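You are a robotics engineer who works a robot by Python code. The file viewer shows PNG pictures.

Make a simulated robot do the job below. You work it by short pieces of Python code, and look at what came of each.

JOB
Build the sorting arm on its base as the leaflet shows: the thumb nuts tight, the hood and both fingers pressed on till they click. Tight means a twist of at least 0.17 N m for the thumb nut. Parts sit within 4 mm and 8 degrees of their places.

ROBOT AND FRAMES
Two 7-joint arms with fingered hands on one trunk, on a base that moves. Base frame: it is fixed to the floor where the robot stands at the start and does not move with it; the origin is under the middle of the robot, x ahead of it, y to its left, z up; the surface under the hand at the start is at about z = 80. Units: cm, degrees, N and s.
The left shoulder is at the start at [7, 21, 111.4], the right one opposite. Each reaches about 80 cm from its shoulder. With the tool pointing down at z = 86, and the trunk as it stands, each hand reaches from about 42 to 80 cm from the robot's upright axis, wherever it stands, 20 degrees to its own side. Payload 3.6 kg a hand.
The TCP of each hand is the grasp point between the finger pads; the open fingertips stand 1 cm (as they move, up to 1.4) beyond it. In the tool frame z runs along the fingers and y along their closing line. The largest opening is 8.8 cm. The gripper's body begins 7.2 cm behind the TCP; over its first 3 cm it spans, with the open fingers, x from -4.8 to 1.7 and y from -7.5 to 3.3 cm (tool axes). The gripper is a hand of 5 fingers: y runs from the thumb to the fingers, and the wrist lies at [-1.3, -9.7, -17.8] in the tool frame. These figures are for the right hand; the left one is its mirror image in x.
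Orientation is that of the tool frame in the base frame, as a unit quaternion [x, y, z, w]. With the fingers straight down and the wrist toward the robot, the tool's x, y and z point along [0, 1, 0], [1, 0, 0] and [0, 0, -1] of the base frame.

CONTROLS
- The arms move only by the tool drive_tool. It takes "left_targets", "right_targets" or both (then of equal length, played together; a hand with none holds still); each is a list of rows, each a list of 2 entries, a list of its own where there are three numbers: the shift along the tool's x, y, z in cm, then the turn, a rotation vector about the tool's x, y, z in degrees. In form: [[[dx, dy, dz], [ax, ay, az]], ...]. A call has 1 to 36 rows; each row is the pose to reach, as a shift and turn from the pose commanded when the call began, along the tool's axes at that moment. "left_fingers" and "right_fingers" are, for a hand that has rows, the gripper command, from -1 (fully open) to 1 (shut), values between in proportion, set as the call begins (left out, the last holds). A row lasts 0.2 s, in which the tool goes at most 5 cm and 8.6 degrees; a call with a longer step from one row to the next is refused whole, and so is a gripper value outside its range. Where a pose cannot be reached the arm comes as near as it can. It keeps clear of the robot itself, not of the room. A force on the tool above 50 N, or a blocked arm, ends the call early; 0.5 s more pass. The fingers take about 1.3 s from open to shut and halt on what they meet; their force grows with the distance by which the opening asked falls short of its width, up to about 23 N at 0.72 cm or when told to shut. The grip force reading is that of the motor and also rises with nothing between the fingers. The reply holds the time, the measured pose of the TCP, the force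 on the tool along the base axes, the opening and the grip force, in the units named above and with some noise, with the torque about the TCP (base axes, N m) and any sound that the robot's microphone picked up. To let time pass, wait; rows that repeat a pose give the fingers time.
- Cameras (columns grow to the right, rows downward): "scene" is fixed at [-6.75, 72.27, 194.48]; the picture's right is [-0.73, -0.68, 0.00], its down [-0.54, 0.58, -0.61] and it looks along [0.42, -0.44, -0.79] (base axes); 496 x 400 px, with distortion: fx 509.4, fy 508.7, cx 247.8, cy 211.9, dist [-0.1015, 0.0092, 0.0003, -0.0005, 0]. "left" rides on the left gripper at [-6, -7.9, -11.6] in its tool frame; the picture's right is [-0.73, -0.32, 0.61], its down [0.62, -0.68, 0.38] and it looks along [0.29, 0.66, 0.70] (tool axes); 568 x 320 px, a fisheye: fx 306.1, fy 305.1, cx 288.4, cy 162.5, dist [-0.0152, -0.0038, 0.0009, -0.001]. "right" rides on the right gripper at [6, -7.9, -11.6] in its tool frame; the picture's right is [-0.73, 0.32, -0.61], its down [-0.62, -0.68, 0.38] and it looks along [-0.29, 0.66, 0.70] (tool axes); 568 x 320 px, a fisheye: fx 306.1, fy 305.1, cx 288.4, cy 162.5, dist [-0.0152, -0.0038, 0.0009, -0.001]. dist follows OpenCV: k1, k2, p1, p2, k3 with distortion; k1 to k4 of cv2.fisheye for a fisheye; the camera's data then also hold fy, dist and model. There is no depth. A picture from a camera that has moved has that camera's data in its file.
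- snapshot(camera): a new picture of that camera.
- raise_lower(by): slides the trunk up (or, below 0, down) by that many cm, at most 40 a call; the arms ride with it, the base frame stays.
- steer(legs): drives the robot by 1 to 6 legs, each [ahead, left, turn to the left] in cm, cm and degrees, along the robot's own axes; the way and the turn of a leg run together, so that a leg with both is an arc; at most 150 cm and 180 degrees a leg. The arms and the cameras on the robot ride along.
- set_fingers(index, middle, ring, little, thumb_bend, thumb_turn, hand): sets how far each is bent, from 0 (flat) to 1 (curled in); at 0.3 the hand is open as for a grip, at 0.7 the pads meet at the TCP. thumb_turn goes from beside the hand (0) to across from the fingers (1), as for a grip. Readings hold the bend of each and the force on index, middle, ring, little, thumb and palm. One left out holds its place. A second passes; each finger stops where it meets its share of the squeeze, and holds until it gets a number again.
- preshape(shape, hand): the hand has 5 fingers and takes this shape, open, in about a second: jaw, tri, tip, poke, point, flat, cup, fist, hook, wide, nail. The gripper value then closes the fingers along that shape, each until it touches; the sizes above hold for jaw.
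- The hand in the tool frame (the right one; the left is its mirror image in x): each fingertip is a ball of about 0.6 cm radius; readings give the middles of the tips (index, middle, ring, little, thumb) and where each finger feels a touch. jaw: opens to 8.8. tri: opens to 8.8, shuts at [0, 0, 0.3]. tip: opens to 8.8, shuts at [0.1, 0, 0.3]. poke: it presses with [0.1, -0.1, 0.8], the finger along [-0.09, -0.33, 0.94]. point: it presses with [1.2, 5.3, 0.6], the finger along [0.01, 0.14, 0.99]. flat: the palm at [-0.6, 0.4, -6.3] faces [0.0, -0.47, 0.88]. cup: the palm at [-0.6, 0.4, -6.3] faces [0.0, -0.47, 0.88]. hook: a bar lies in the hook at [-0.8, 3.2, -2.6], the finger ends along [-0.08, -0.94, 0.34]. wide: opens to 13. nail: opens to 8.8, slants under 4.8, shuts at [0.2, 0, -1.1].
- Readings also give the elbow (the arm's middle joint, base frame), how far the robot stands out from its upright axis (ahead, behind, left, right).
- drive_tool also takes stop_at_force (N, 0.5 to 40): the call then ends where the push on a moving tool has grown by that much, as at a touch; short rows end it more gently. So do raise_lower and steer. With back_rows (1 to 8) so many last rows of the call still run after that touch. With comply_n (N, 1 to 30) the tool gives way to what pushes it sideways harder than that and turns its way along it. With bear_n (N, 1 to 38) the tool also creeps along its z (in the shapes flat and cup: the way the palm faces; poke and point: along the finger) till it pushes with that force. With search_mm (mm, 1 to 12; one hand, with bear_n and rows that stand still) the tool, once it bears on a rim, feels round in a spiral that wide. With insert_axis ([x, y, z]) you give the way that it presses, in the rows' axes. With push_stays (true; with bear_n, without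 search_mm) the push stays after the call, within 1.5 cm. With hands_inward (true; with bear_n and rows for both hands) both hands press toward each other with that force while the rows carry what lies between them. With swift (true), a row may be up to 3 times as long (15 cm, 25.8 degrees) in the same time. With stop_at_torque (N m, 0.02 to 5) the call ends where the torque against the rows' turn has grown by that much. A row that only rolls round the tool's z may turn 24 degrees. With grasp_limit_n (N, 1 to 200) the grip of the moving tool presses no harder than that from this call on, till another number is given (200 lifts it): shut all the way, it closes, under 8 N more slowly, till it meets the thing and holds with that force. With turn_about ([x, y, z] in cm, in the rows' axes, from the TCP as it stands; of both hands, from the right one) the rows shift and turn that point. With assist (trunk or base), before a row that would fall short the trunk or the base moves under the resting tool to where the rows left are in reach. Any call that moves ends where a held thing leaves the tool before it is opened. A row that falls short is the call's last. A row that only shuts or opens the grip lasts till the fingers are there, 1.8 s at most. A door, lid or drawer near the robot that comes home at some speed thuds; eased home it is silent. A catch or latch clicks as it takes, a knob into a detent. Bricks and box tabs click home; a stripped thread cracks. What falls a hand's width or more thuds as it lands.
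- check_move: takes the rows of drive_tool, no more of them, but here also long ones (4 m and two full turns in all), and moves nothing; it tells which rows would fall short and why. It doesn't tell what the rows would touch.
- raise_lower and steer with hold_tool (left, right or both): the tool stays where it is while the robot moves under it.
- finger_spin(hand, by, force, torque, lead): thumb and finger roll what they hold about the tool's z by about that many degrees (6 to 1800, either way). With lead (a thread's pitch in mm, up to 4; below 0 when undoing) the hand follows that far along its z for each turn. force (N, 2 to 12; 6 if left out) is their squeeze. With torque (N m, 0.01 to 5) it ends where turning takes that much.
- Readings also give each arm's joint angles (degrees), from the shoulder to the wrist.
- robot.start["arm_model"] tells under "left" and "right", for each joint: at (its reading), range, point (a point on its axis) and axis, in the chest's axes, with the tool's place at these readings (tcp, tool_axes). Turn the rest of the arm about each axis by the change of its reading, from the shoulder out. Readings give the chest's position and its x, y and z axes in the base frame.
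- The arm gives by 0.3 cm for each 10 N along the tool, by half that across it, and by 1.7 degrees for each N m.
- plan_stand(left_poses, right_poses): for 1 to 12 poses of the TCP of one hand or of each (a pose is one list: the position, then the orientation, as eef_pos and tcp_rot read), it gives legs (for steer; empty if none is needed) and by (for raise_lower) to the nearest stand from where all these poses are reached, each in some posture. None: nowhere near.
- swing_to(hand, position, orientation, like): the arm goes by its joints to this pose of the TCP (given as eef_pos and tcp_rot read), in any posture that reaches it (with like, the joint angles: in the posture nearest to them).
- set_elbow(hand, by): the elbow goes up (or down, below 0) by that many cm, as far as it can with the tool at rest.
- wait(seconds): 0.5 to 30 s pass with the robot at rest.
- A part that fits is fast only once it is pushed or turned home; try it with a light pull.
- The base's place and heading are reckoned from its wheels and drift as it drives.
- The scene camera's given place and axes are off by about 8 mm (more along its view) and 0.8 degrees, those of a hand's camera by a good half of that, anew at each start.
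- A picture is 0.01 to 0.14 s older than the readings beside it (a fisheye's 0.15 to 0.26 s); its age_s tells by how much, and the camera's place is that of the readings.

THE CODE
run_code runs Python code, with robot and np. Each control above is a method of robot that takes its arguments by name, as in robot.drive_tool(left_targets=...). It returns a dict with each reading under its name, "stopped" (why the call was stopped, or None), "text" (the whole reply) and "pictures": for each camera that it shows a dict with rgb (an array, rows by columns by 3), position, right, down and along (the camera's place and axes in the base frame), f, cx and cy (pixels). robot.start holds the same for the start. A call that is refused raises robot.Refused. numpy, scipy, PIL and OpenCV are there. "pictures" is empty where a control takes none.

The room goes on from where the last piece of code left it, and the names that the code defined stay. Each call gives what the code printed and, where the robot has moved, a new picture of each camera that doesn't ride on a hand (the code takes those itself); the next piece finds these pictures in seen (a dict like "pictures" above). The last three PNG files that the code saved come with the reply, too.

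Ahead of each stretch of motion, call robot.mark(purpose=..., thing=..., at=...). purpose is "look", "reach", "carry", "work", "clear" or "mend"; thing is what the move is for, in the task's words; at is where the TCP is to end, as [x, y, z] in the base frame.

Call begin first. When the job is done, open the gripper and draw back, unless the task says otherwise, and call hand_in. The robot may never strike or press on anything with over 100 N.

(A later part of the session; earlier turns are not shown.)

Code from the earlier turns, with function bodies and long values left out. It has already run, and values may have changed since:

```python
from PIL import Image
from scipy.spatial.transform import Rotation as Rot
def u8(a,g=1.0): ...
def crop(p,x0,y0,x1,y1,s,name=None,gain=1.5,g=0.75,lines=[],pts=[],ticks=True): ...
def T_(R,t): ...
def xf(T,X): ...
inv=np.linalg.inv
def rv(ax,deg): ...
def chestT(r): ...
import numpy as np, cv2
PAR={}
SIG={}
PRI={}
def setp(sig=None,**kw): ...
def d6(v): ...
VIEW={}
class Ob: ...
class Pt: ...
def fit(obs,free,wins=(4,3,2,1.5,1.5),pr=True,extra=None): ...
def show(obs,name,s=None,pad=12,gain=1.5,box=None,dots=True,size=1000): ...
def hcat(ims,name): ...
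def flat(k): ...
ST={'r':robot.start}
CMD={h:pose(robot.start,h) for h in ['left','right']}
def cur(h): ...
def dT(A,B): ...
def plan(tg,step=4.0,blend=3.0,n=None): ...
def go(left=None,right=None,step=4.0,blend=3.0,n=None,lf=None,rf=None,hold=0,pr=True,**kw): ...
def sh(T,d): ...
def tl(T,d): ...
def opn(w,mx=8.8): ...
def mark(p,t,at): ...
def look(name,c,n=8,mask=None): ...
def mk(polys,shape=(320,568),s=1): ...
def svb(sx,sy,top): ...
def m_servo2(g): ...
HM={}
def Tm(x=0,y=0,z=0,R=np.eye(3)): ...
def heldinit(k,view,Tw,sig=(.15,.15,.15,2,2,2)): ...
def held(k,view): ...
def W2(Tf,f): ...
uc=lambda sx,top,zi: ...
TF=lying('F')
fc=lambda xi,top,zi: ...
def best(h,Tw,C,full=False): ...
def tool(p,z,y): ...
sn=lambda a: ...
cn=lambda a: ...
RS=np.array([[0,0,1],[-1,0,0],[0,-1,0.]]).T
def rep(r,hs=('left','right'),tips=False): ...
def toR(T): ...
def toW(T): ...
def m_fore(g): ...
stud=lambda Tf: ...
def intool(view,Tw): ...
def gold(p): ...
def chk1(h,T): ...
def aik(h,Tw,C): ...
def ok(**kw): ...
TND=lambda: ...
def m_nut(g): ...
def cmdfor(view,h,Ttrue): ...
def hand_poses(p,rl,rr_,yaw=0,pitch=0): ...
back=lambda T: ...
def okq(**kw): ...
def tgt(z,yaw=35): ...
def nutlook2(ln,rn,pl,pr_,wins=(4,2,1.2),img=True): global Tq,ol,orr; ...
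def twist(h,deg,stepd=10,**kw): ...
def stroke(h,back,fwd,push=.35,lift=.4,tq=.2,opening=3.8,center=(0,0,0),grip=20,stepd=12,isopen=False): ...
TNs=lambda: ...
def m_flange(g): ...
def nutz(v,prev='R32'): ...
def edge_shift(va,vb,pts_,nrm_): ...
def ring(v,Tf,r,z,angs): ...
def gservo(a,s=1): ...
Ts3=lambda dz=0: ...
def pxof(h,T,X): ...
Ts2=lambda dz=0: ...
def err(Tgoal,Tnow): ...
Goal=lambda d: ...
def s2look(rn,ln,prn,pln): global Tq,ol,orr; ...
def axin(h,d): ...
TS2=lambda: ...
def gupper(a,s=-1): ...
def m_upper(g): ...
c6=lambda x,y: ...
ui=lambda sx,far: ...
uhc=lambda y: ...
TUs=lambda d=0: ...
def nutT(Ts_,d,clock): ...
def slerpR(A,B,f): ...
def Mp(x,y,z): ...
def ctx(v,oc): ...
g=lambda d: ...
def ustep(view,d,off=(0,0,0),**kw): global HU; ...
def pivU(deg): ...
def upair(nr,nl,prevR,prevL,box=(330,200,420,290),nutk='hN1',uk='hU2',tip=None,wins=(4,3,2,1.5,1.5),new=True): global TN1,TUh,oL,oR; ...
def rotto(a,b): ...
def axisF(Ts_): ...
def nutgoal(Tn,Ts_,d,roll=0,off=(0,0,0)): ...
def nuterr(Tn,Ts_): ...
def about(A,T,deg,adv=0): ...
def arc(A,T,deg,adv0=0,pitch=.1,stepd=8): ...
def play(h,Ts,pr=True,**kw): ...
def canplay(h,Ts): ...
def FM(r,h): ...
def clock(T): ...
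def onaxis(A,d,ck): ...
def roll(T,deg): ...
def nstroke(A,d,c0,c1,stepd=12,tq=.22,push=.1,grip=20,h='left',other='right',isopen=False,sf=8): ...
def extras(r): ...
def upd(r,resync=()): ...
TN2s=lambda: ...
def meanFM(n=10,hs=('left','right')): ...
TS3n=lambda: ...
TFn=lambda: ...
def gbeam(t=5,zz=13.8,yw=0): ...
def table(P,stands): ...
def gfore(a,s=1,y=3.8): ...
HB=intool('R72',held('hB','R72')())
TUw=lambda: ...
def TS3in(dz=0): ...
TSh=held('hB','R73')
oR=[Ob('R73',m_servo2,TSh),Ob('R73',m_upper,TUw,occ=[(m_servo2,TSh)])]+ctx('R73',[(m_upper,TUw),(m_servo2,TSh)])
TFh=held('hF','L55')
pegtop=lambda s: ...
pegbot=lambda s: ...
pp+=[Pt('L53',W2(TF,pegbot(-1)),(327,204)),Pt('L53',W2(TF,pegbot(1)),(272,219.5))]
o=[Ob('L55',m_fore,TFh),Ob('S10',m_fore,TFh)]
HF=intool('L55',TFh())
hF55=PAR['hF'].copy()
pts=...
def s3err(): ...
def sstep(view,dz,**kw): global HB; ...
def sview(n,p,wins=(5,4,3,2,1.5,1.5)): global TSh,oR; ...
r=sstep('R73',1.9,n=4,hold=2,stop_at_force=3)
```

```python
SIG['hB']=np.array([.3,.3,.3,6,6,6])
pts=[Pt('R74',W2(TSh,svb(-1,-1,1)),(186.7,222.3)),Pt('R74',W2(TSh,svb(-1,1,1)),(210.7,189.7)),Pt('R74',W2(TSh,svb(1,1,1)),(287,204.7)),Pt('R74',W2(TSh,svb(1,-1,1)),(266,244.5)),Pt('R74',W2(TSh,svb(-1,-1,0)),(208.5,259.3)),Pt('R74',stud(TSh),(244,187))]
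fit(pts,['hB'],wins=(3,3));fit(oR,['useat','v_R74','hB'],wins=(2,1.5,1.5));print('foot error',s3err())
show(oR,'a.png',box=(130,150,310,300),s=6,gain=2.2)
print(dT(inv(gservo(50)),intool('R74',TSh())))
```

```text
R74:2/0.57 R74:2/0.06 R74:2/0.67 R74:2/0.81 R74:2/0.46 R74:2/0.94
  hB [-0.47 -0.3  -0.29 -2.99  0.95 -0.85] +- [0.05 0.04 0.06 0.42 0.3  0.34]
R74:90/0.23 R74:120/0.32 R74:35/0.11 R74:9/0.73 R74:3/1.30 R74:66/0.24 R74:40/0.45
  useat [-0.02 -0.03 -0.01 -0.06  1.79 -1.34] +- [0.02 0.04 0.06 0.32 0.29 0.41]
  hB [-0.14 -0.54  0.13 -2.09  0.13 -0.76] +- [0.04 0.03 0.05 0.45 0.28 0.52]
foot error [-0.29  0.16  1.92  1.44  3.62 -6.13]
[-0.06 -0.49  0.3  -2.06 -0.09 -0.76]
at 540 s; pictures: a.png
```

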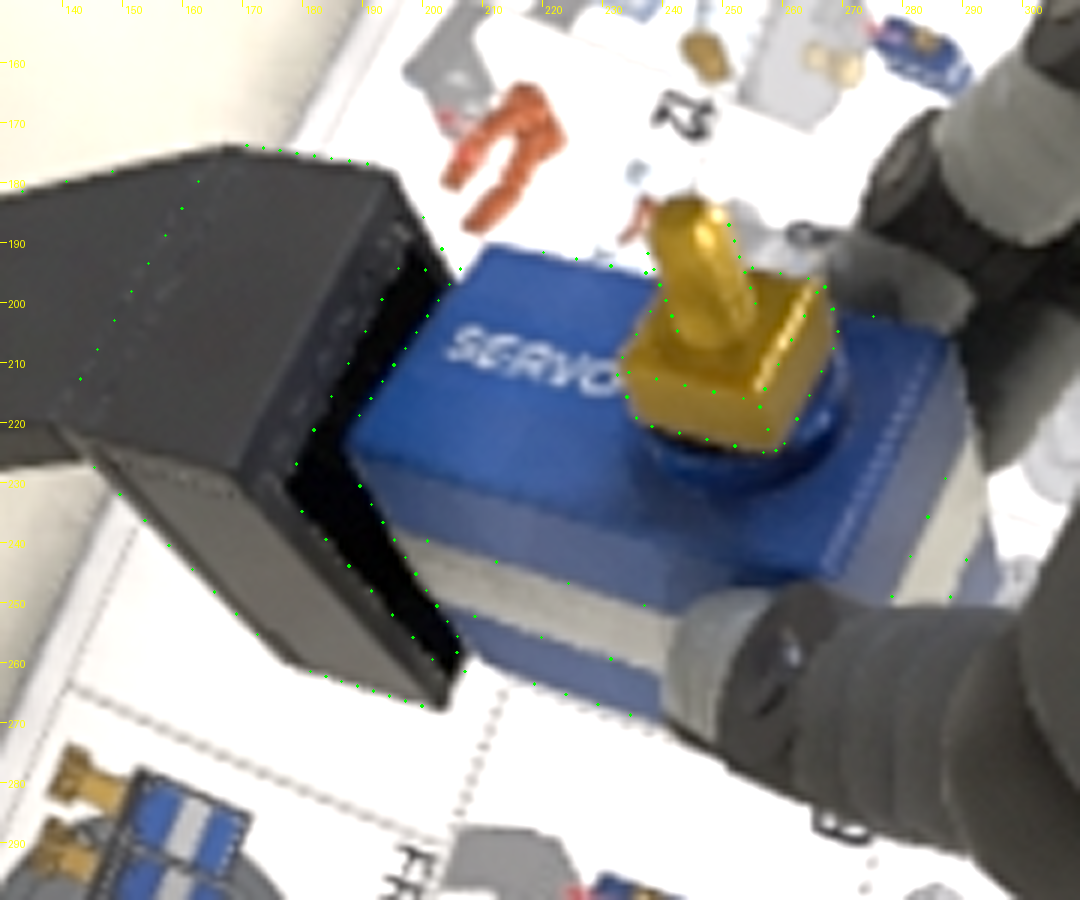

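```python
print(ST['r']['right_bend'],ST['r']['left_bend'])
r=sstep('R74',1.85,n=3,hold=2,stop_at_force=3);print(r['right_bend'],r['left_bend'])
sview('R75','R74',wins=(6,5,4,3,2,1.5));print(dT(inv(gservo(50)),intool('R75',TSh())))
```

```text
[0.64, 0.65, 1.0, 1.0, 0.58, 1.0] [0.55, 0.64, 1.0, 1.0, 0.6, 1.0]
step [ 0.12 -0.11 -0.08] [-1.21  1.49 -7.01]
right pos [ 42.12  22.42 102.74] z [ 0.62  0.16 -0.76] yaw 103.4 F [-0.62, 0.18, -0.47] M [-0.02, 0.02, 0.01] w 1.41 gf 17.9 q [37, 19, -83, 116, 3, -60, -7] dcmd [-0.09 -0.02 -0.05 -0.42 -0.24  0.26]
  touch [[0.73, 0.95, 0.41], [-0.65, 1.07, 0.3], None, None, [-0.1, -1.62, 0.31]] [10.7, 8.0, 0.0, 0.0, 18.7, 0.0]
[0.64, 0.64, 1.0, 1.0, 0.6, 1.0] [0.55, 0.65, 1.0, 1.0, 0.56, 1.0]
R75:85/0.24 R75:123/0.27 R75:46/0.14 R75:9/0.74 R75:4/0.64 R75:66/0.19 R75:45/0.36
  useat [-0.02 -0.04 -0.02 -0.4   1.52 -1.54] +- [0.03 0.04 0.05 0.29 0.29 0.42]
  hB [-0.03 -0.44  0.05  3.24  0.43  3.51] +- [0.05 0.03 0.05 0.46 0.33 0.53]
foot error [ 0.16  0.07  2.    0.08 -3.62  5.66]
[ 0.04 -0.39  0.21  3.26  0.21  3.52]
at 541 s; pictures: scene, a.png
```

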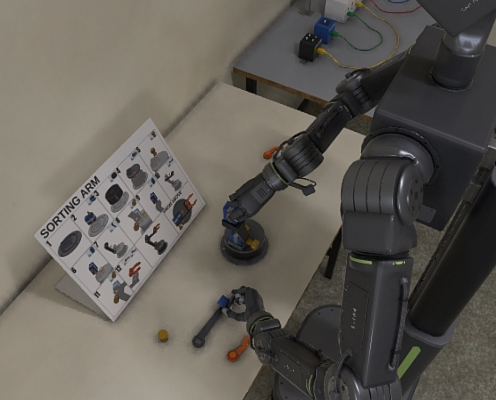

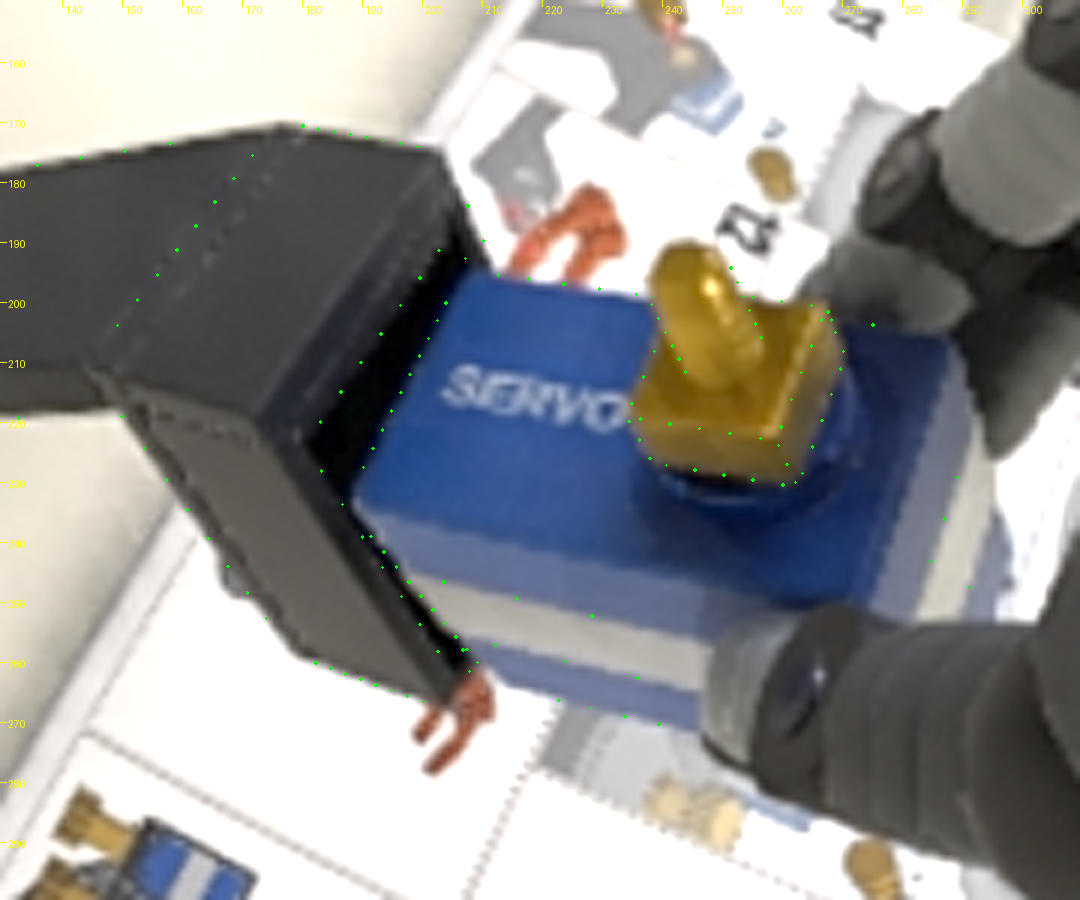

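```python
PAR['hB']=np.array([-0.09,-0.49,0.09,0.6,0.28,1.4])
r=sstep('R75',1.85,n=3,hold=4,stop_at_force=3,grasp_limit_n=8,rf=1.0);print(r['right_bend'])
sview('R76','R75',wins=(6,5,4,3,2,1.5));print(dT(inv(gservo(50)),intool('R76',TSh())))
ims=[robot.snapshot(camera='right') for i in range(6)]
print([q.get('time') for q in ims])
A_=[q['pictures']['right']['rgb'][170:280,190:300].astype(float) for q in ims];print([round(np.abs(a-A_[0]).mean(),1) for a in A_])
```

```text
step [ 0.01  0.02 -0.06] [0.81 0.14 3.28]
right pos [ 42.05  22.47 102.57] z [ 0.62  0.14 -0.77] yaw 100.0 F [-0.24, -0.32, -0.44] M [-0.01, 0.0, 0.03] w 1.5 gf 7.9 q [35, 18, -82, 116, 0, -61, -4] dcmd [ 0.04  0.05 -0.02  0.12  0.12  0.19]
  touch [[0.8, 0.82, 0.34], [-0.91, 0.88, 0.37], None, None, [0.04, -1.64, 0.3]] [6.2, 2.6, 0.1, 0.0, 8.9, 0.0]
[0.64, 0.63, 1.0, 1.0, 0.59, 1.0]
R76:92/0.22 R76:113/0.36 R76:49/0.12 R76:8/0.87 R76:4/0.23 R76:65/0.26 R76:46/0.47
  useat [ 0.01 -0.06  0.01 -0.51  1.82 -1.17] +- [0.03 0.04 0.06 0.32 0.32 0.46]
  hB [-0.21 -0.51  0.15  2.19  1.72  2.9 ] +- [0.03 0.03 0.04 0.47 0.28 0.52]
foot error [ 0.14 -0.13  1.63 -1.45 -2.16  1.05]
[-0.14 -0.46  0.31  2.22  1.5   2.9 ]
[None, None, None, None, None, None]
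[np.float64(0.0), np.float64(0.8), np.float64(1.6), np.float64(0.9), np.float64(1.7), np.float64(1.3)]
at 543 s; pictures: scene, a.png
```

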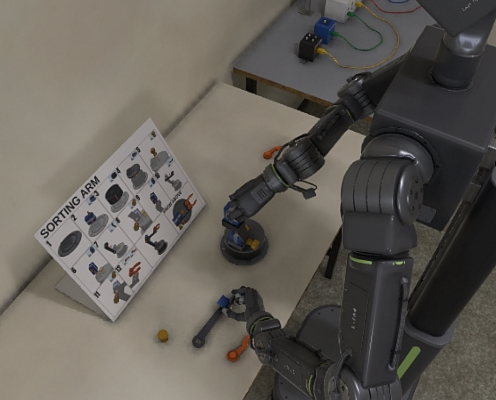

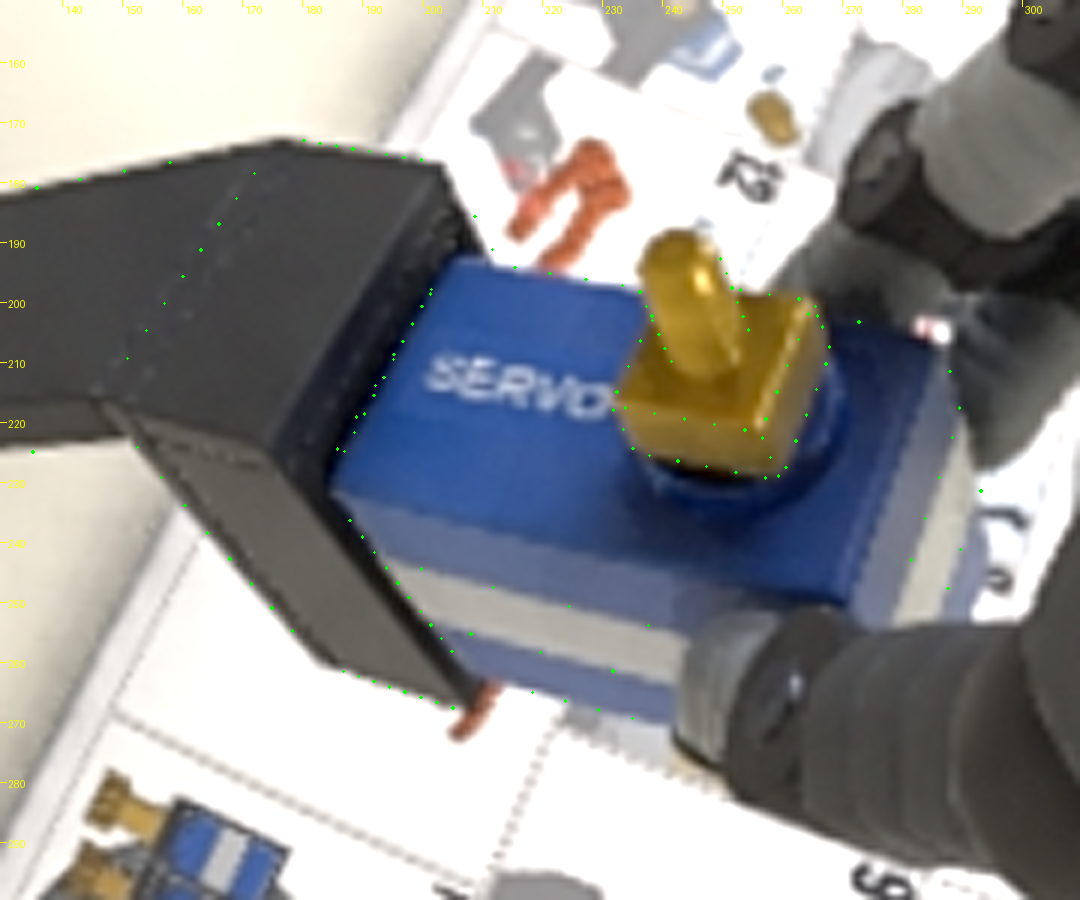

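```python
HB=intool('R76',TSh());g=lambda dz:cmdfor('R76','right',TS3in(dz)@inv(HB))
mark('carry','servo',g(0))
Ts_=[g(1.7),g(1.7),g(1.7),g(1.6)]+[g(z) for z in (1.45,1.3,1.1,.9,.9)]
r=play('right',Ts_,stop_at_force=2.0);print(FM(r,'right'))
sview('R77','R76',wins=(6,5,4,3,2,1.5));print(dT(inv(gservo(50)),intool('R77',TSh())))
```

```text
right pos [ 42.16  22.51 101.91] z [ 0.64  0.16 -0.75] yaw 99.0 F [-0.6, 0.2, -1.3] M [-0.01, 0.01, 0.02] w 1.5 gf 7.8 q [33, 18, -82, 115, -5, -58, -2] dcmd [-0.06  0.05 -0.01  0.12 -0.14  0.21]
  touch [[0.79, 0.9, 0.37], [-0.81, 0.93, 0.37], None, None, [0.12, -1.58, 0.3]] [6.3, 2.6, 0.0, 0.0, 8.7, 0.0]
(array([-0.3, -0.5, -1.3]), array([-0.01, -0.01,  0.02]))
R77:70/0.20 R77:118/0.34 R77:36/0.14 R77:8/0.97 R77:3/1.01 R77:67/0.25 R77:44/0.51
  useat [-0.01  0.01 -0.06  0.11  1.85 -1.09] +- [0.02 0.04 0.05 0.32 0.31 0.42]
  hB [-0.21 -0.46  0.12  2.73  1.63  3.51] +- [0.04 0.04 0.08 0.57 0.46 0.7 ]
foot error [ 0.01  0.09  1.08 -0.24 -0.42  0.6 ]
[-0.14 -0.41  0.28  2.76  1.4   3.52]
at 545 s; pictures: scene, a.png
```

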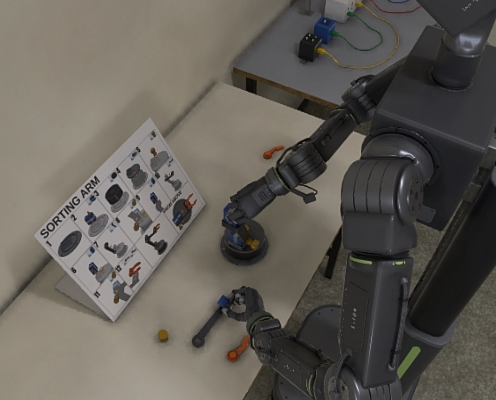

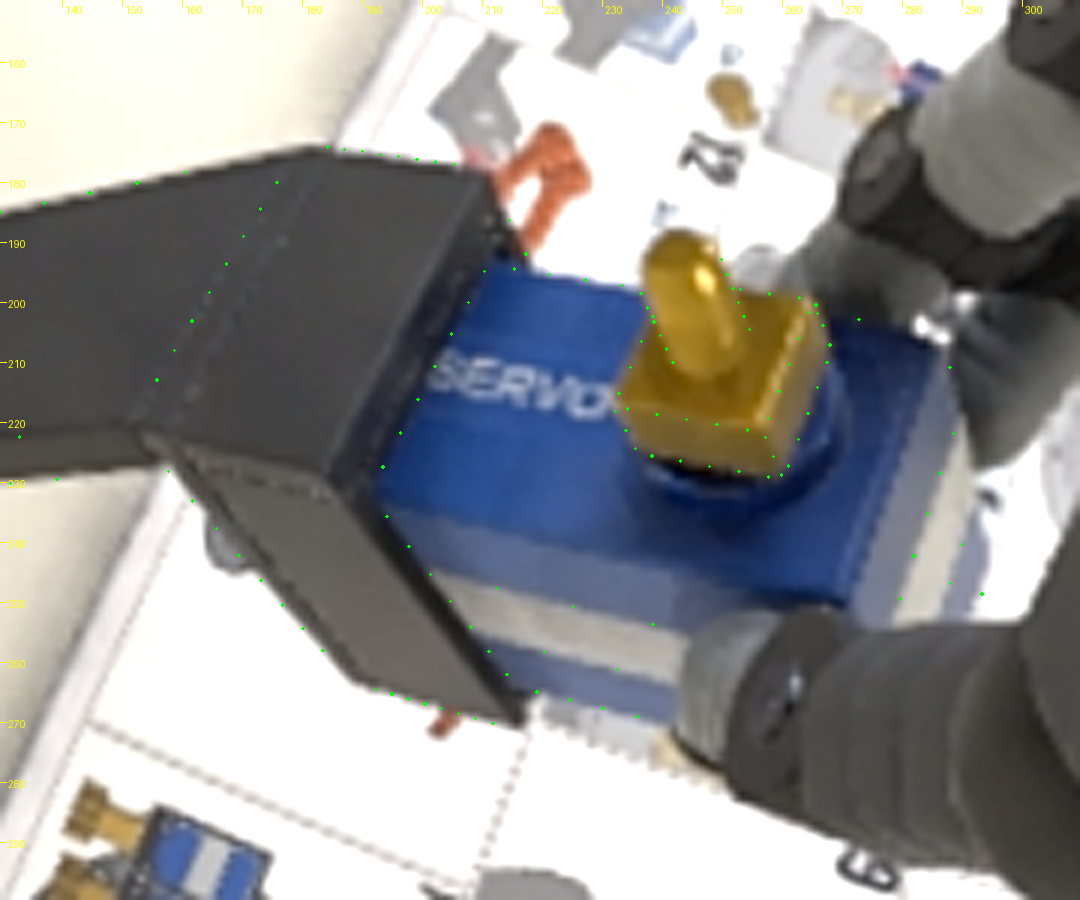

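```python
HB=intool('R77',TSh());g=lambda dz:cmdfor('R77','right',TS3in(dz)@T_(np.eye(3),[0,0,-.04])@inv(HB))
mark('work','servo',g(0))
Ts_=[g(z) for z in (.85,.6,.35,.15,0,-.15,-.3,-.45,-.45,-.45)]
r=play('right',Ts_,stop_at_force=4.5);print(FM(r,'right'))
sview('R78','R77',wins=(6,5,4,3,2,1.5));print(dT(inv(gservo(50)),intool('R78',TSh())))
show(oR,'b.png',box=(0,130,300,320),s=4,gain=2.2)
```

```text
STOPPED: stopped in row 8 (right hand): the force on the tool changed by as much as was asked; the commanded pose now lies on the row's line, as far along as the tool got
right pos [ 42.07  22.43 101.  ] z [ 0.64  0.16 -0.75] yaw 98.6 F [0.0, 0.1, 1.0] M [-0.01, -0.02, 0.0] w 1.5 gf 8.2 q [31, 18, -82, 114, -7, -56, -2] dcmd [-0.45  0.01 -0.51 -0.18  0.15  0.2 ]
  touch [[0.76, 0.79, 0.38], [-0.77, 0.93, 0.43], None, None, [0.04, -1.57, 0.35]] [6.3, 2.9, 0.0, 0.1, 8.6, 0.1]
(array([-0.1,  0. ,  1. ]), array([ 0.02, -0.01,  0.  ]))
R78:61/0.24 R78:117/0.31 R78:34/0.21 R78:9/0.98 R78:4/0.81 R78:66/0.25 R78:40/0.52
  useat [-0.02 -0.02 -0.03  0.35  1.98 -0.89] +- [0.02 0.05 0.05 0.34 0.32 0.43]
  hB [-0.16 -0.49  0.1   2.74  1.19  3.77] +- [0.04 0.05 0.09 0.64 0.51 0.9 ]
foot error [-0.01  0.09  0.07 -0.04 -0.36 -0.05]
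[-0.09 -0.44  0.27  2.77  0.97  3.77]
at 547 s; pictures: scene, a.png, b.png
```

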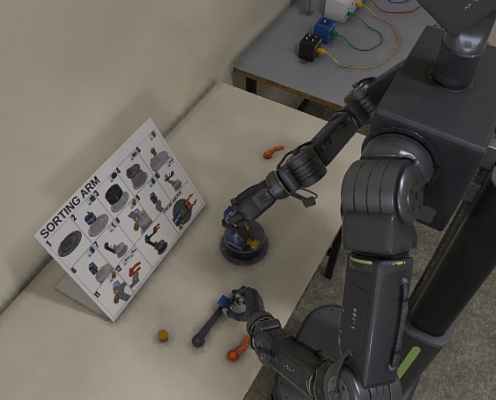

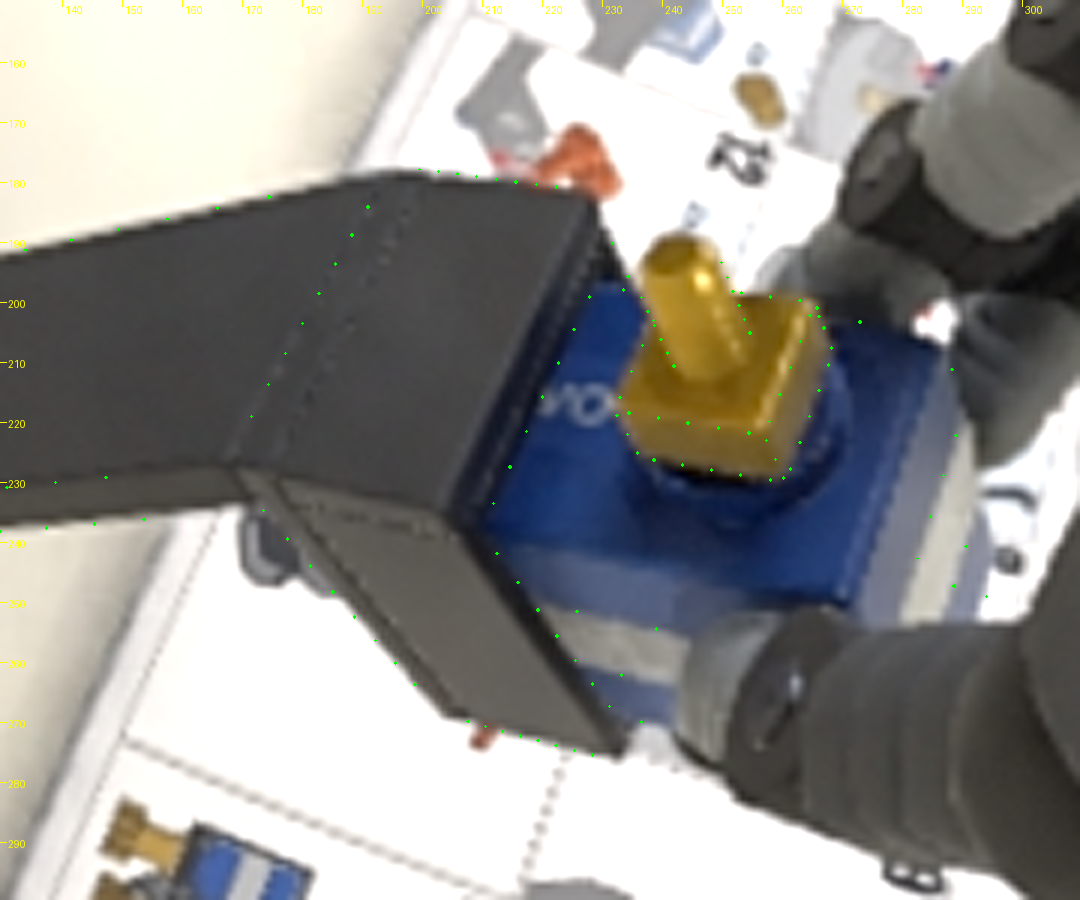

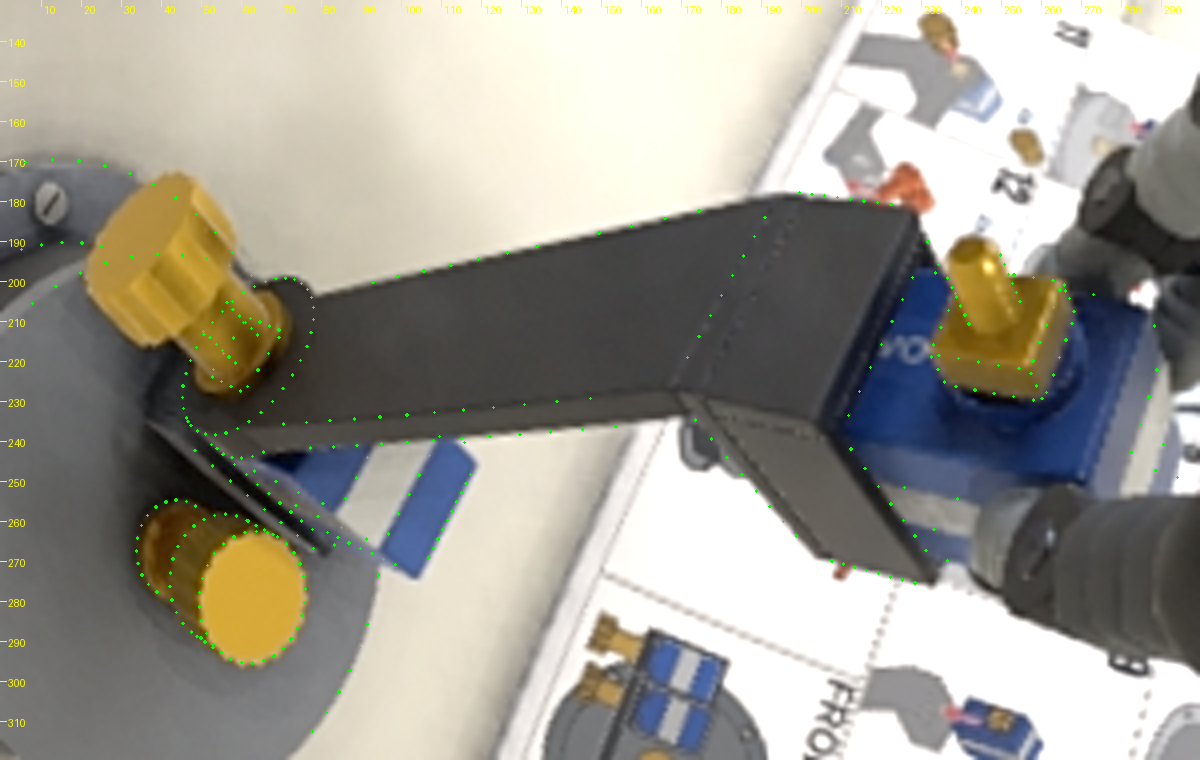

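```python
PAR['s3']=dT(TS3in(),TSh());setp([.1,.1,.1,2,2,2],s3=PAR['s3'].copy());TS3=lambda:TS3in()@d6(PAR['s3'])
TFs=lambda d=0:TS3()@T_(RS.T,[PAR['sv'][3],0,PAR['sv'][2]+PAR['sf'][1]+PAR['fh'][1]+d])
print(np.round(inv(Tm())@TFs(),2))
look('L57','left',mask=HM['leftF']);PAR['v_L57']=PAR['v_L55'].copy();TFh=held('hF','L57')
o=[Ob('L57',m_fore,TFh)];fit(o,['hF'],wins=(3,2,1.5));print(PAR['hF']-hF55);HF=intool('L57',TFh())
C=chestT(ST['r'])
def gflat(b,p=(9.9,4.9)):
    z=np.array([sn(b),-cn(b),0]);return tool(np.array([p[0],p[1],.63])-.25*z,z,[0,0,-1])
P={'asis':('left',TFs()@inv(HF)),'asis3':('left',TFs(3)@inv(HF))}
for b in (30,45,60): P['pk%d'%b]=('left',TF()@gflat(b));P['pt%d'%b]=('left',TFs()@gflat(b))
P['beam']=('right',gbeam())
for c in (-170,-150,-45,-20): P['n%d'%c]=('left',nutT(TS3(),2.8,c))
table(P,[(0,0,0),(0,0,-4),(0,0,-8),(0,0,-12),(-3,0,-4)])
print(best('left',toR(TFs()@inv(HF)),C,True))
```

```text
[[ 1.    0.03  0.03 -5.83]
 [-0.03  1.   -0.01 -2.94]
 [-0.03  0.01  1.   20.22]
 [ 0.    0.    0.    1.  ]]
L57:55/0.21
  hF [ 0.05  1.14 -2.54 23.78 -6.22 -2.52] +- [0.06 0.05 0.17 0.75 0.74 0.42]
[ 0.05 -0.24 -0.08 -0.84 -1.28  1.21]
stand               asis   asis3    pk30    pt30    pk45    pt45    pk60    pt60    beam   n-170   n-150    n-45    n-20
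(0, 0, 0)             11      17      42       2      52      16      48      28      45       9      18      12       4
(0, 0, -4)            12      17      33       4      43      16      52      29      46      16      25       0      -6
(0, 0, -8)            12      17      24       4      34      16      45      28      43      22      30      -4      -8
(0, 0, -12)           12      17      17       3      26      16      36      27      34      22      22      -8      -9
(-3, 0, -4)           17      23      30       9      40      21      49      31      43      13      22      -5     -15
(11, array([  81.,    6., -134.,   56.,   -9.,   70.,  124.]), array([ 39.,  33., 131.]))
at 547 s; pictures: none, as the robot has not moved
```

```python
def handpts(h,w):
    a=w/2;S=[]
    def chain(P):
        for (p,r),(q,s) in zip(P[:-1],P[1:]):
            for f in np.linspace(0,1,4): S.append(np.r_[np.array(p)*(1-f)+np.array(q)*f,r*(1-f)+s*f])
    for x in (.8,-.8): chain([((x,a+.6,.3),.62),((x*1.1,a*.85+1.9,-1.5),.8),((x*1.2,2.9+a*.4,-3.9),.92),((x*1.3,2.1,-7.8),1.15)])
    chain([((-2.15,-.6,-5.3),.62),((-2.2,.6,-3.9),.8),((-2.3,2.6,-4.4),.9),((-2.5,2.1,-7.9),1.1)])
    chain([((-3.05,-.6,-5.7),.6),((-3.3,.5,-4.6),.75),((-3.6,2.1,-5.2),.85),((-3.8,1.7,-8.3),1.0)])
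    chain([((0,-a-.6,.2),.72),((0,-a*.8-2,-2.3),1.05),((0,-3.4-a*.25,-5.3),1.35),((-.3,-5,-9),2.0)])
    chain([((-1.5,-.3,-9.3),2.9),((-1.5,-4.5,-12.5),3.2),((-1.3,-9.7,-17.8),4.4)])
    chain([((6.2,-8.4,-12.1),2.0),((3,-10,-15),1.2)])
    S=np.array(S)
    if h=='left': S[:,0]*=-1
    return S
def sbox(X,lo,hi):
    c=(np.array(lo)+hi)/2;q=np.abs(X-c)-(np.array(hi)-c);return np.linalg.norm(np.maximum(q,0),axis=-1)+np.minimum(q.max(-1),0)
def scyl(X,r,z0,z1):
    q=np.stack([np.hypot(X[:,0],X[:,1])-r,np.abs(X[:,2]-(z0+z1)/2)-(z1-z0)/2],-1);return np.linalg.norm(np.maximum(q,0),axis=-1)+np.minimum(q.max(-1),0)
def d_nut(X): return np.minimum(scyl(X,1.18,1.76,2.8),scyl(X,.8,0,1.8))
def d_servo(X): return np.minimum(sbox(X,[-2.22,-1.21,0],[2.22,1.21,3.35]),np.minimum(sbox(X,[.48,-.6,3],[1.64,.6,4.47]),sbox(X,[.77,-.3,3],[1.35,.3,5.6])))
def d_upper(X):
    Y=X.copy();Y[:,0]-=.22-3.24*np.clip(X[:,2],0,8.14)/8.14
    return np.minimum(np.minimum(sbox(Y,[-1.4,0,0],[1.4,.63,8.2]),sbox(X,[-4.58,0,8.14],[-1.5,4.5,10.07])),sbox(X,[-1.3,0,-1.4],[1.3,.63,1.3]))
def d_fore(X): return np.min([sbox(X,[-1.47,0,-1.47],[1.47,.59,1.47]),sbox(X,[0,0,-.9],[12.86,.59,.9]),sbox(X,[9.06,0,.38],[12.86,5.8,.89]),sbox(X,[9.64,2.3,-1.85],[11.84,3.7,.4]),sbox(X,[11,1.35,.8],[11.65,2,2.15]),sbox(X,[11,4.1,.8],[11.65,4.75,2.15])],0)
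def d_base(X): return np.minimum(scyl(X,6.5,0,.9),scyl(X,5.3,0,5.0))
def d_leaf(X): 
    Y=X-np.array([0,16,0]);U=np.c_[Y[:,0],Y[:,1]*.5+Y[:,2]*.866,Y[:,1]*.866-Y[:,2]*.5];return sbox(U,[-37,0,0],[5.5,29.7,.5])
WORLD={'table':(lambda X:X[:,2],Tm),'base':(d_base,Tm),'leaf':(d_leaf,Tm),'nut1':(d_nut,TNs),'servo2':(d_servo,TS2),'nut2':(d_nut,lambda:axisF(TS2())),'upper':(d_upper,TUw),'servo3':(d_servo,TS3)}
def clear(h,Ts_,w,skip=(),other=None,extra={}):
    S=handpts(h,w);out={}
    for i,T in enumerate(Ts_):
        X=xf(toW(T),S[:,:3])
        for k,(f,Tf) in {**WORLD,**extra}.items():
            if k in skip: continue
            d=f(xf(inv(Tf()),X))-S[:,3];j=d.argmin()
            if k not in out or d[j]<out[k][0]: out[k]=(round(float(d[j]),1),i,np.round(S[j,:3],1).tolist())
        if other is not None:
            To,wo=other;To=To[i] if isinstance(To,list) else To;So=handpts('left' if h=='right' else 'right',wo);Xo=xf(toW(To),So[:,:3])
            D=np.linalg.norm(X[:,None]-Xo[None],axis=-1)-S[:,3,None]-So[None,:,3];j=np.unravel_index(D.argmin(),D.shape)
            if 'hand' not in out or D[j]<out['hand'][0]: out['hand']=(round(float(D[j]),1),i,np.round(S[j[0],:3],1).tolist(),np.round(So[j[1],:3],1).tolist())
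    return {k:v for k,v in out.items() if v[0]<3}
def gbeamU(zz=5.4,t=5,yw=0,dx=0):
    xc=.22-3.24*zz/8.14;z=rv([0,0,1],yw)@np.array([-cn(t),0,-sn(t)])
    return TUw()@tool(np.array([xc+dx,.315,zz])-.28*z,z,rv([0,0,1],yw)@np.array([0,1,0]))
for zz,t in ((5.4,5),(5.6,3),(5.8,0),(5.2,8)):
    G=toR(gbeamU(zz,t,0,.2));print(zz,t,clear('right',[G,tl(G,[0,0,-2]),tl(G,[0,0,-4])],2.6,extra={'fore':(d_fore,TFs),'fore3':(d_fore,lambda:TFs(2.5))}))
print(best('right',toR(gbeamU()),C,True))
print('left at mount',clear('left',[toR(TFs(d)@inv(HF)) for d in (0,3)],3.6,other=(toR(gbeamU()),.6)))
print('left nut',clear('left',[toR(nutT(TS3(),2.6,c)) for c in range(-170,1,10)],3.8,other=(toR(gbeamU()),.6),extra={'fore':(d_fore,TFs)}))
```

```text
5.4 5 {'nut1': (1.8, 0, [-3.6, 2.1, -5.2]), 'servo2': (2.0, 0, [-3.3, 0.5, -4.6]), 'nut2': (2.8, 0, [-3.3, 0.5, -4.6]), 'upper': (0.9, 0, [0.0, -1.9, 0.2]), 'servo3': (1.7, 0, [0.8, 2.3, -0.3]), 'fore': (1.6, 1, [1.0, 2.1, -7.8]), 'fore3': (1.9, 1, [1.0, 2.1, -7.8])}
5.6 3 {'nut1': (1.8, 0, [-3.6, 2.1, -5.2]), 'servo2': (1.8, 0, [-3.3, 0.5, -4.6]), 'nut2': (2.7, 0, [-3.3, 0.5, -4.6]), 'upper': (0.9, 0, [0.0, -1.9, 0.2]), 'servo3': (1.5, 0, [0.8, 2.3, -0.3]), 'fore': (1.7, 1, [1.0, 2.1, -7.8]), 'fore3': (2.1, 1, [1.0, 2.1, -7.8])}
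5.8 0 {'nut1': (1.6, 0, [-3.7, 2.0, -6.2]), 'servo2': (1.6, 0, [-3.3, 0.5, -4.6]), 'nut2': (2.5, 0, [-3.3, 0.5, -4.6]), 'upper': (0.8, 0, [0.8, 2.3, -0.3]), 'servo3': (1.3, 0, [0.8, 2.3, -0.3]), 'fore': (2.1, 1, [1.0, 2.1, -7.8]), 'fore3': (2.4, 1, [1.0, 2.1, -7.8])}
5.2 8 {'nut1': (1.9, 0, [-3.6, 2.1, -5.2]), 'servo2': (2.2, 0, [-2.2, 0.6, -3.9]), 'upper': (0.9, 0, [0.0, -1.9, 0.2]), 'servo3': (1.8, 0, [0.8, 2.3, -0.3]), 'fore': (1.3, 2, [1.0, 2.5, -6.5]), 'fore3': (1.7, 1, [1.0, 2.1, -7.8])}
(45, array([  23.,   23.,  -89.,   79., -111.,  -36., -127.]), array([ 33., -22., 111.]))
left at mount {}
left nut {'upper': (1.9, 0, [-0.0, -2.5, 0.2]), 'servo3': (1.7, 2, [-0.0, -2.5, 0.2]), 'fore': (1.7, 4, [-0.8, 2.5, 0.3]), 'hand': (2.5, 12, [-0.9, 3.5, -1.5], [0.0, -2.2, -2.3])}
at 547 s; pictures: none, as the robot has not moved
```

```python
GBm=toR(gbeamU(5.5,4,0,.2));preBm=tl(GBm,[0,0,-3.5]);R0_=cur('right');CMD['right']=R0_
ra=tl(R0_,[0,0,-4.5]);rb=T_(slerpR(R0_,preBm,.45),Mp(3,-5,24));rc=T_(slerpR(R0_,preBm,.95),Mp(4,-3.2,16));rd=tl(GBm,[0,0,-6])
RW=[ra,rb,rc,rd,preBm]
L0_=CMD['left'];LW=[sh(L0_,[0,0,4])]
pl=plan({'right':RW,'left':LW},4,1.5);print(len(pl['right']),clear('right',pl['right'],4.2));v=okq(right=RW,left=LW,blend=1.5);print(v)
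if v is True:
    mark('clear','servo',ra)
    r=upd(robot.drive_tool(right_targets=[[[0,0,0],[0,0,0]]],right_fingers=opn(4.2)),['right']);rep(r,['right'])
    look('R79','right',mask=HM['rightO'])
    mark('reach','upper arm',preBm)
    r=go(right=RW,left=LW,blend=1.5,hold=1);rep(r,['left'],tips=True)
    look('R80','right',mask=HM['rightO']);look('L58','left',mask=HM['leftF'])
    Image.fromarray(u8(VIEW['R80']['rgb']*1.5,.7)).resize((1136,640),Image.BICUBIC).save('a.png')
    hcat([crop(VIEW['L57'],240,160,420,300,4,gain=2.2),crop(VIEW['L58'],240,160,420,300,4,gain=2.2)],'b.png')
```

```text
24 {'upper': (2.5, 0, [0.0, -2.7, 0.2]), 'servo3': (0.4, 0, [0.0, -2.7, 0.2])}
True
right pos [ 42.08  22.42 100.97] z [ 0.64  0.16 -0.75] yaw 98.6 F [0.12, 0.01, 0.38] M [0.0, 0.01, -0.01] w 4.25 gf 0.0 q [31, 19, -82, 114, -7, -56, -1] dcmd [ 0.  0.  0. -0.  0.  0.]
left pos [33.62 33.13 88.25] z [ 0.83  0.29 -0.47] yaw -71.0 F [-0.4, 0.1, -0.1] M [-0.04, 0.03, 0.03] w 2.27 gf 17.9 q [-34, 43, -22, 101, 5, 15, -56] dcmd [ 0.11  0.02 -0.19  0.01 -0.28  0.02]
  touch [[-0.84, 1.91, 0.47], [0.46, 2.06, -0.59], None, None, [-0.11, -1.8, 0.19]] [15.2, 1.8, 0.0, 0.0, 15.3, 0.0]
right pos [41.74 16.96 94.25] z [-0.2   0.98 -0.03] yaw 11.6 F [-0.9, 0.6, 0.3] M [0.02, 0.02, -0.04] w 4.25 gf 0.1 q [12, 27, -73, 81, 45, 30, 69] dcmd [-0.02  0.01 -0.1  -0.01 -0.01 -0.2 ]
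left pos [33.62 33.13 88.25] z [ 0.83  0.29 -0.47] yaw -71.0 F [-0.4, 0.1, -0.1] M [-0.04, 0.03, 0.03] w 2.27 gf 17.9 q [-34, 43, -22, 101, 5, 15, -56] dcmd [ 0.11  0.02 -0.19  0.01 -0.28  0.02]
  touch [[-0.84, 1.91, 0.47], [0.46, 2.06, -0.59], None, None, [-0.11, -1.8, 0.19]] [15.2, 1.8, 0.0, 0.0, 15.3, 0.0]
  tips [[-0.76, 2.19, 0.42], [0.69, 1.23, 0.31], [2.14, -0.37, -5.49], [3.09, -0.44, -5.91], [-0.1, -2.2, 0.39]]
at 555 s; pictures: scene, a.png, b.png
```

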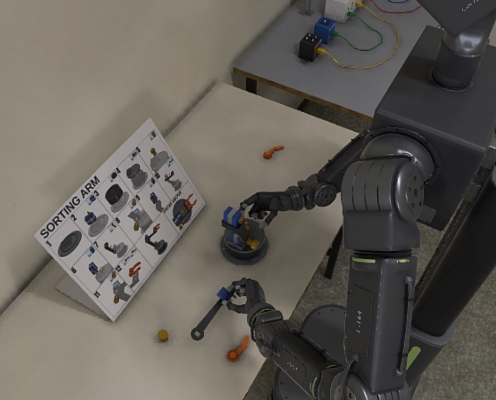

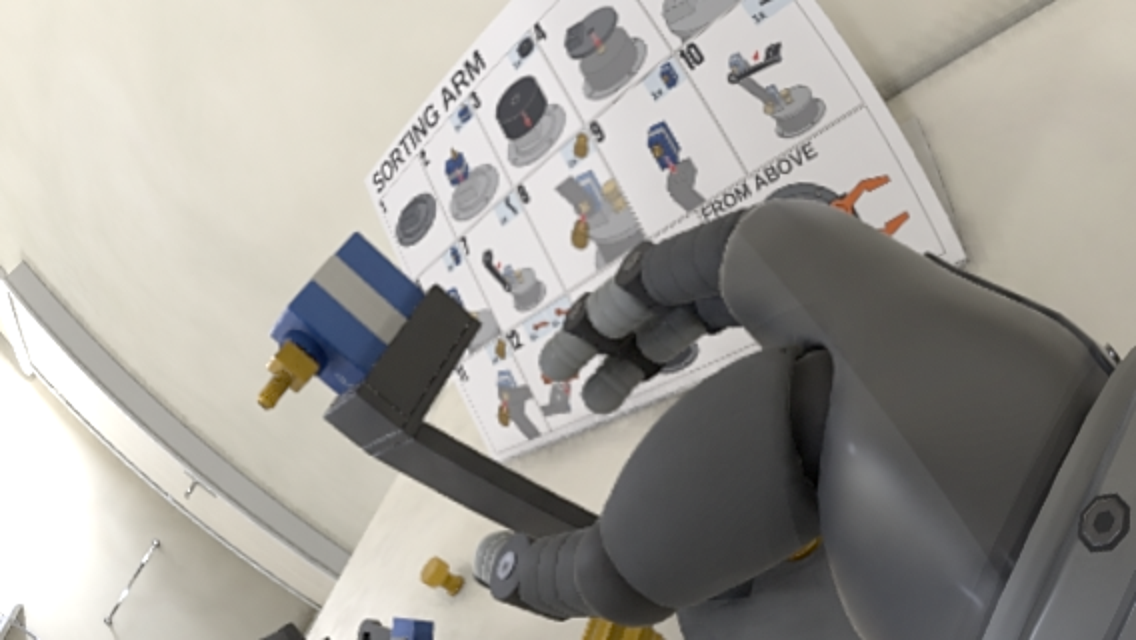

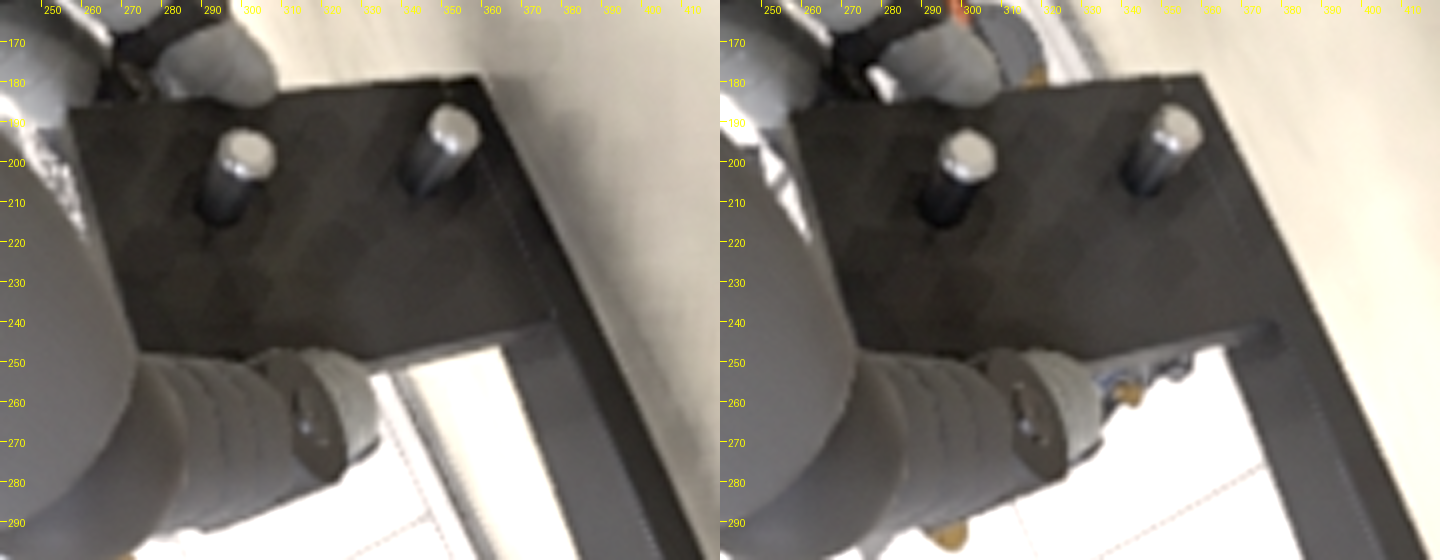

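```python
SIG['v_R80']=np.array([.2,.2,.2,.3,.3,.3]);setp([.1,.1,.08,1.2,1.2,1],useat=PAR['useat'].copy())
def up3(n,extra=[]):
    return [Ob(n,m_servo2,TS3,occ=[(m_upper,TUw)]+extra),Ob(n,m_upper,TUw,occ=[(m_servo2,TS3)]+extra)]
oR=up3('R80')+[Ob('R80',m_nut,flat('N2'))]
setp([.1,.1,.001],N2=PAR['N2'].copy())
pts=[Pt('R80',stud(TS3),(133,202))]
fit(oR+pts,['v_R80','useat','s3'],wins=(7,5,4,3,2,1.5));print(PAR['v_R80'])
show(oR,'a.png',box=(110,100,330,310),s=5,gain=2.2)
G=cmdfor('R80','right',gbeamU(5.5,4,0,.2));print(dT(CMD['right'],G))
```

```text
R80:87/0.28 R80:71/0.15 R80:67/0.21 R80:2/0.65
  useat [ 0.    0.   -0.06  0.16  1.4  -1.62] +- [0.09 0.08 0.06 0.43 0.58 0.42]
  s3 [ 0.07  0.1  -0.12  0.17 -0.86  1.37] +- [0.04 0.07 0.05 0.96 0.51 0.93]
[-0.19  0.02 -0.11 -0.16 -0.19  0.02]
[-0.24  0.16  3.52 -0.9  -0.69  0.32]
at 555 s; pictures: a.png
```

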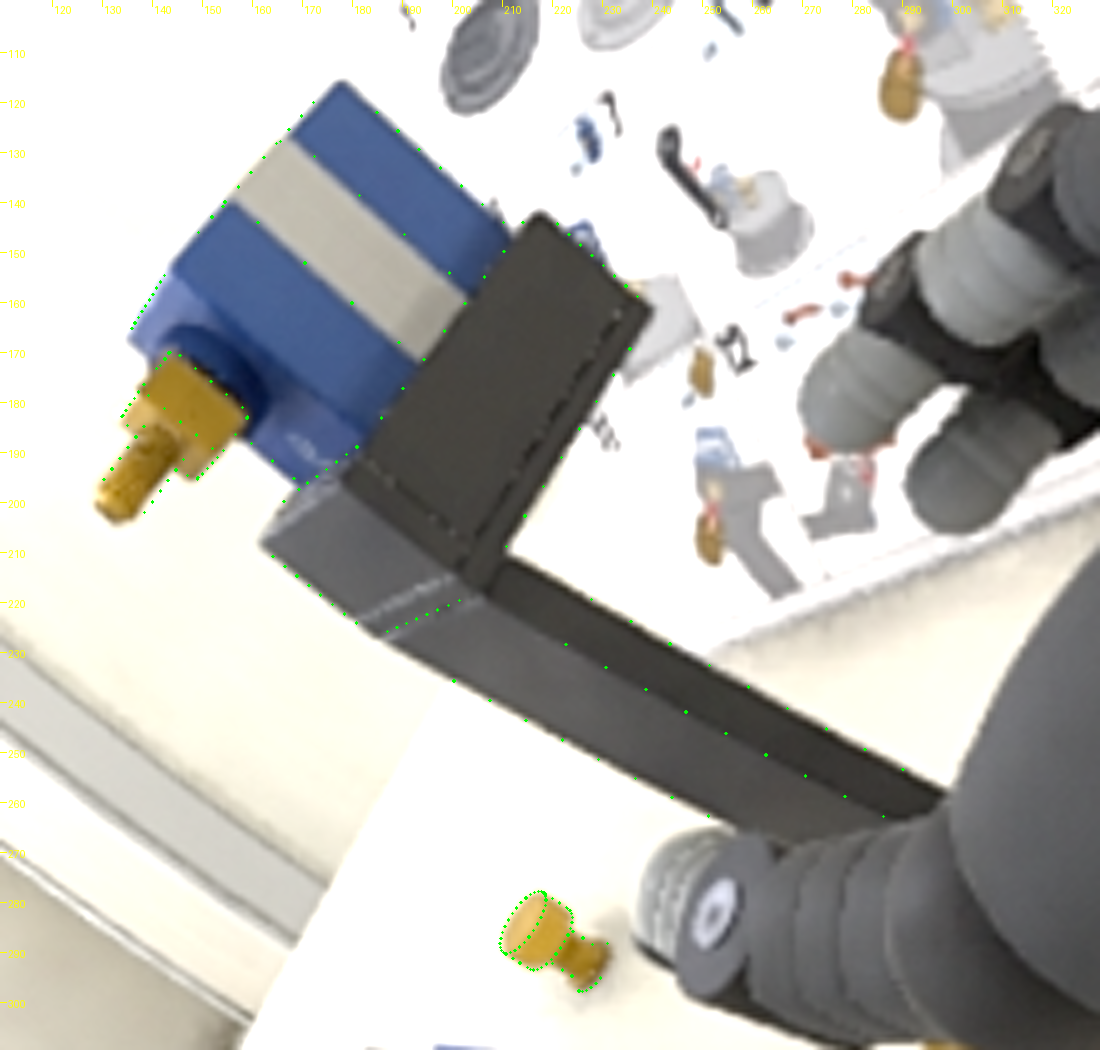

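```python
PAR['v_L58']=PAR['v_L55'].copy();TFh=held('hF','L58');o=[Ob('L58',m_fore,TFh)];fit(o,['hF'],wins=(3,2,1.5));HF=intool('L58',TFh())
FP=np.array([[x,y,z,.0] for x,y,z in [(-1.47,.3,0),(0,.3,1.47),(0,.3,-1.47),(3,.3,-.9),(6,.3,-.8),(9,0,-.7),(12.86,0,-.6),(12.86,5.8,.4),(9.06,5.8,.4),(9.6,2.3,-1.85),(11.9,2.3,-1.85),(9.6,3.7,-1.85),(11.9,3.7,-1.85),(3,.6,0),(1.5,.6,0),(0,.6,0),(5,.6,0)]])
def clearpart(Ts_,H,PTS,other=None,skip=(),h='left',extra={}):
    out={}
    for i,T in enumerate(Ts_):
        X=xf(toW(T)@H,PTS[:,:3])
        for k,(f,Tf) in {**WORLD,**extra}.items():
            if k in skip: continue
            d=f(xf(inv(Tf()),X))-PTS[:,3];j=d.argmin()
            if k not in out or d[j]<out[k][0]: out[k]=(round(float(d[j]),1),i,PTS[j,:3].tolist())
        if other is not None:
            To,wo=other;To=To[i] if isinstance(To,list) else To;So=handpts('left' if h=='right' else 'right',wo);Xo=xf(toW(To),So[:,:3])
            D=np.linalg.norm(X[:,None]-Xo[None],axis=-1)-So[None,:,3]-PTS[:,3,None];j=np.unravel_index(D.argmin(),D.shape)
            if 'hand' not in out or D[j]<out['hand'][0]: out['hand']=(round(float(D[j]),1),i,PTS[j[0],:3].tolist(),np.round(So[j[1],:3],1).tolist())
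    return {k:v for k,v in out.items() if v[0]<3}
GR=tl(G,[0,.15,0]);TLp=toR(TFs(3.2)@inv(HF));L0_=CMD['left']
LW=[T_(slerpR(L0_,TLp,.2),Mp(-16.5,-7.5,17)),T_(slerpR(L0_,TLp,.62),Mp(-7,-6.5,27.5)),T_(slerpR(L0_,TLp,.97),Mp(3.5,-2.6,26.5)),sh(TLp,[0,0,2.5]),TLp]
pl=plan({'left':LW,'right':[GR]},4,2.5);print(len(pl['left']),xf(inv(Tm()),TLp[:3,3]))
print(clear('left',pl['left'],3.6,other=(pl['right'],2.4)));print(clearpart(pl['left'],HF,FP,other=(pl['right'],2.4)))
print(okq(left=LW,right=[GR],blend=2.5))
```

```text
L58:54/0.21
  hF [ 0.06  1.1  -2.59 23.03 -6.51 -2.51] +- [0.06 0.05 0.17 0.77 0.73 0.41]
20 [ 4.72 -2.67 20.86]
{}
{'servo3': (1.4, 19, [0.0, 0.6, 0.0]), 'hand': (2.5, 18, [12.86, 0.0, -0.6], [6.2, -8.4, -12.1])}
True
at 555 s; pictures: scene
```

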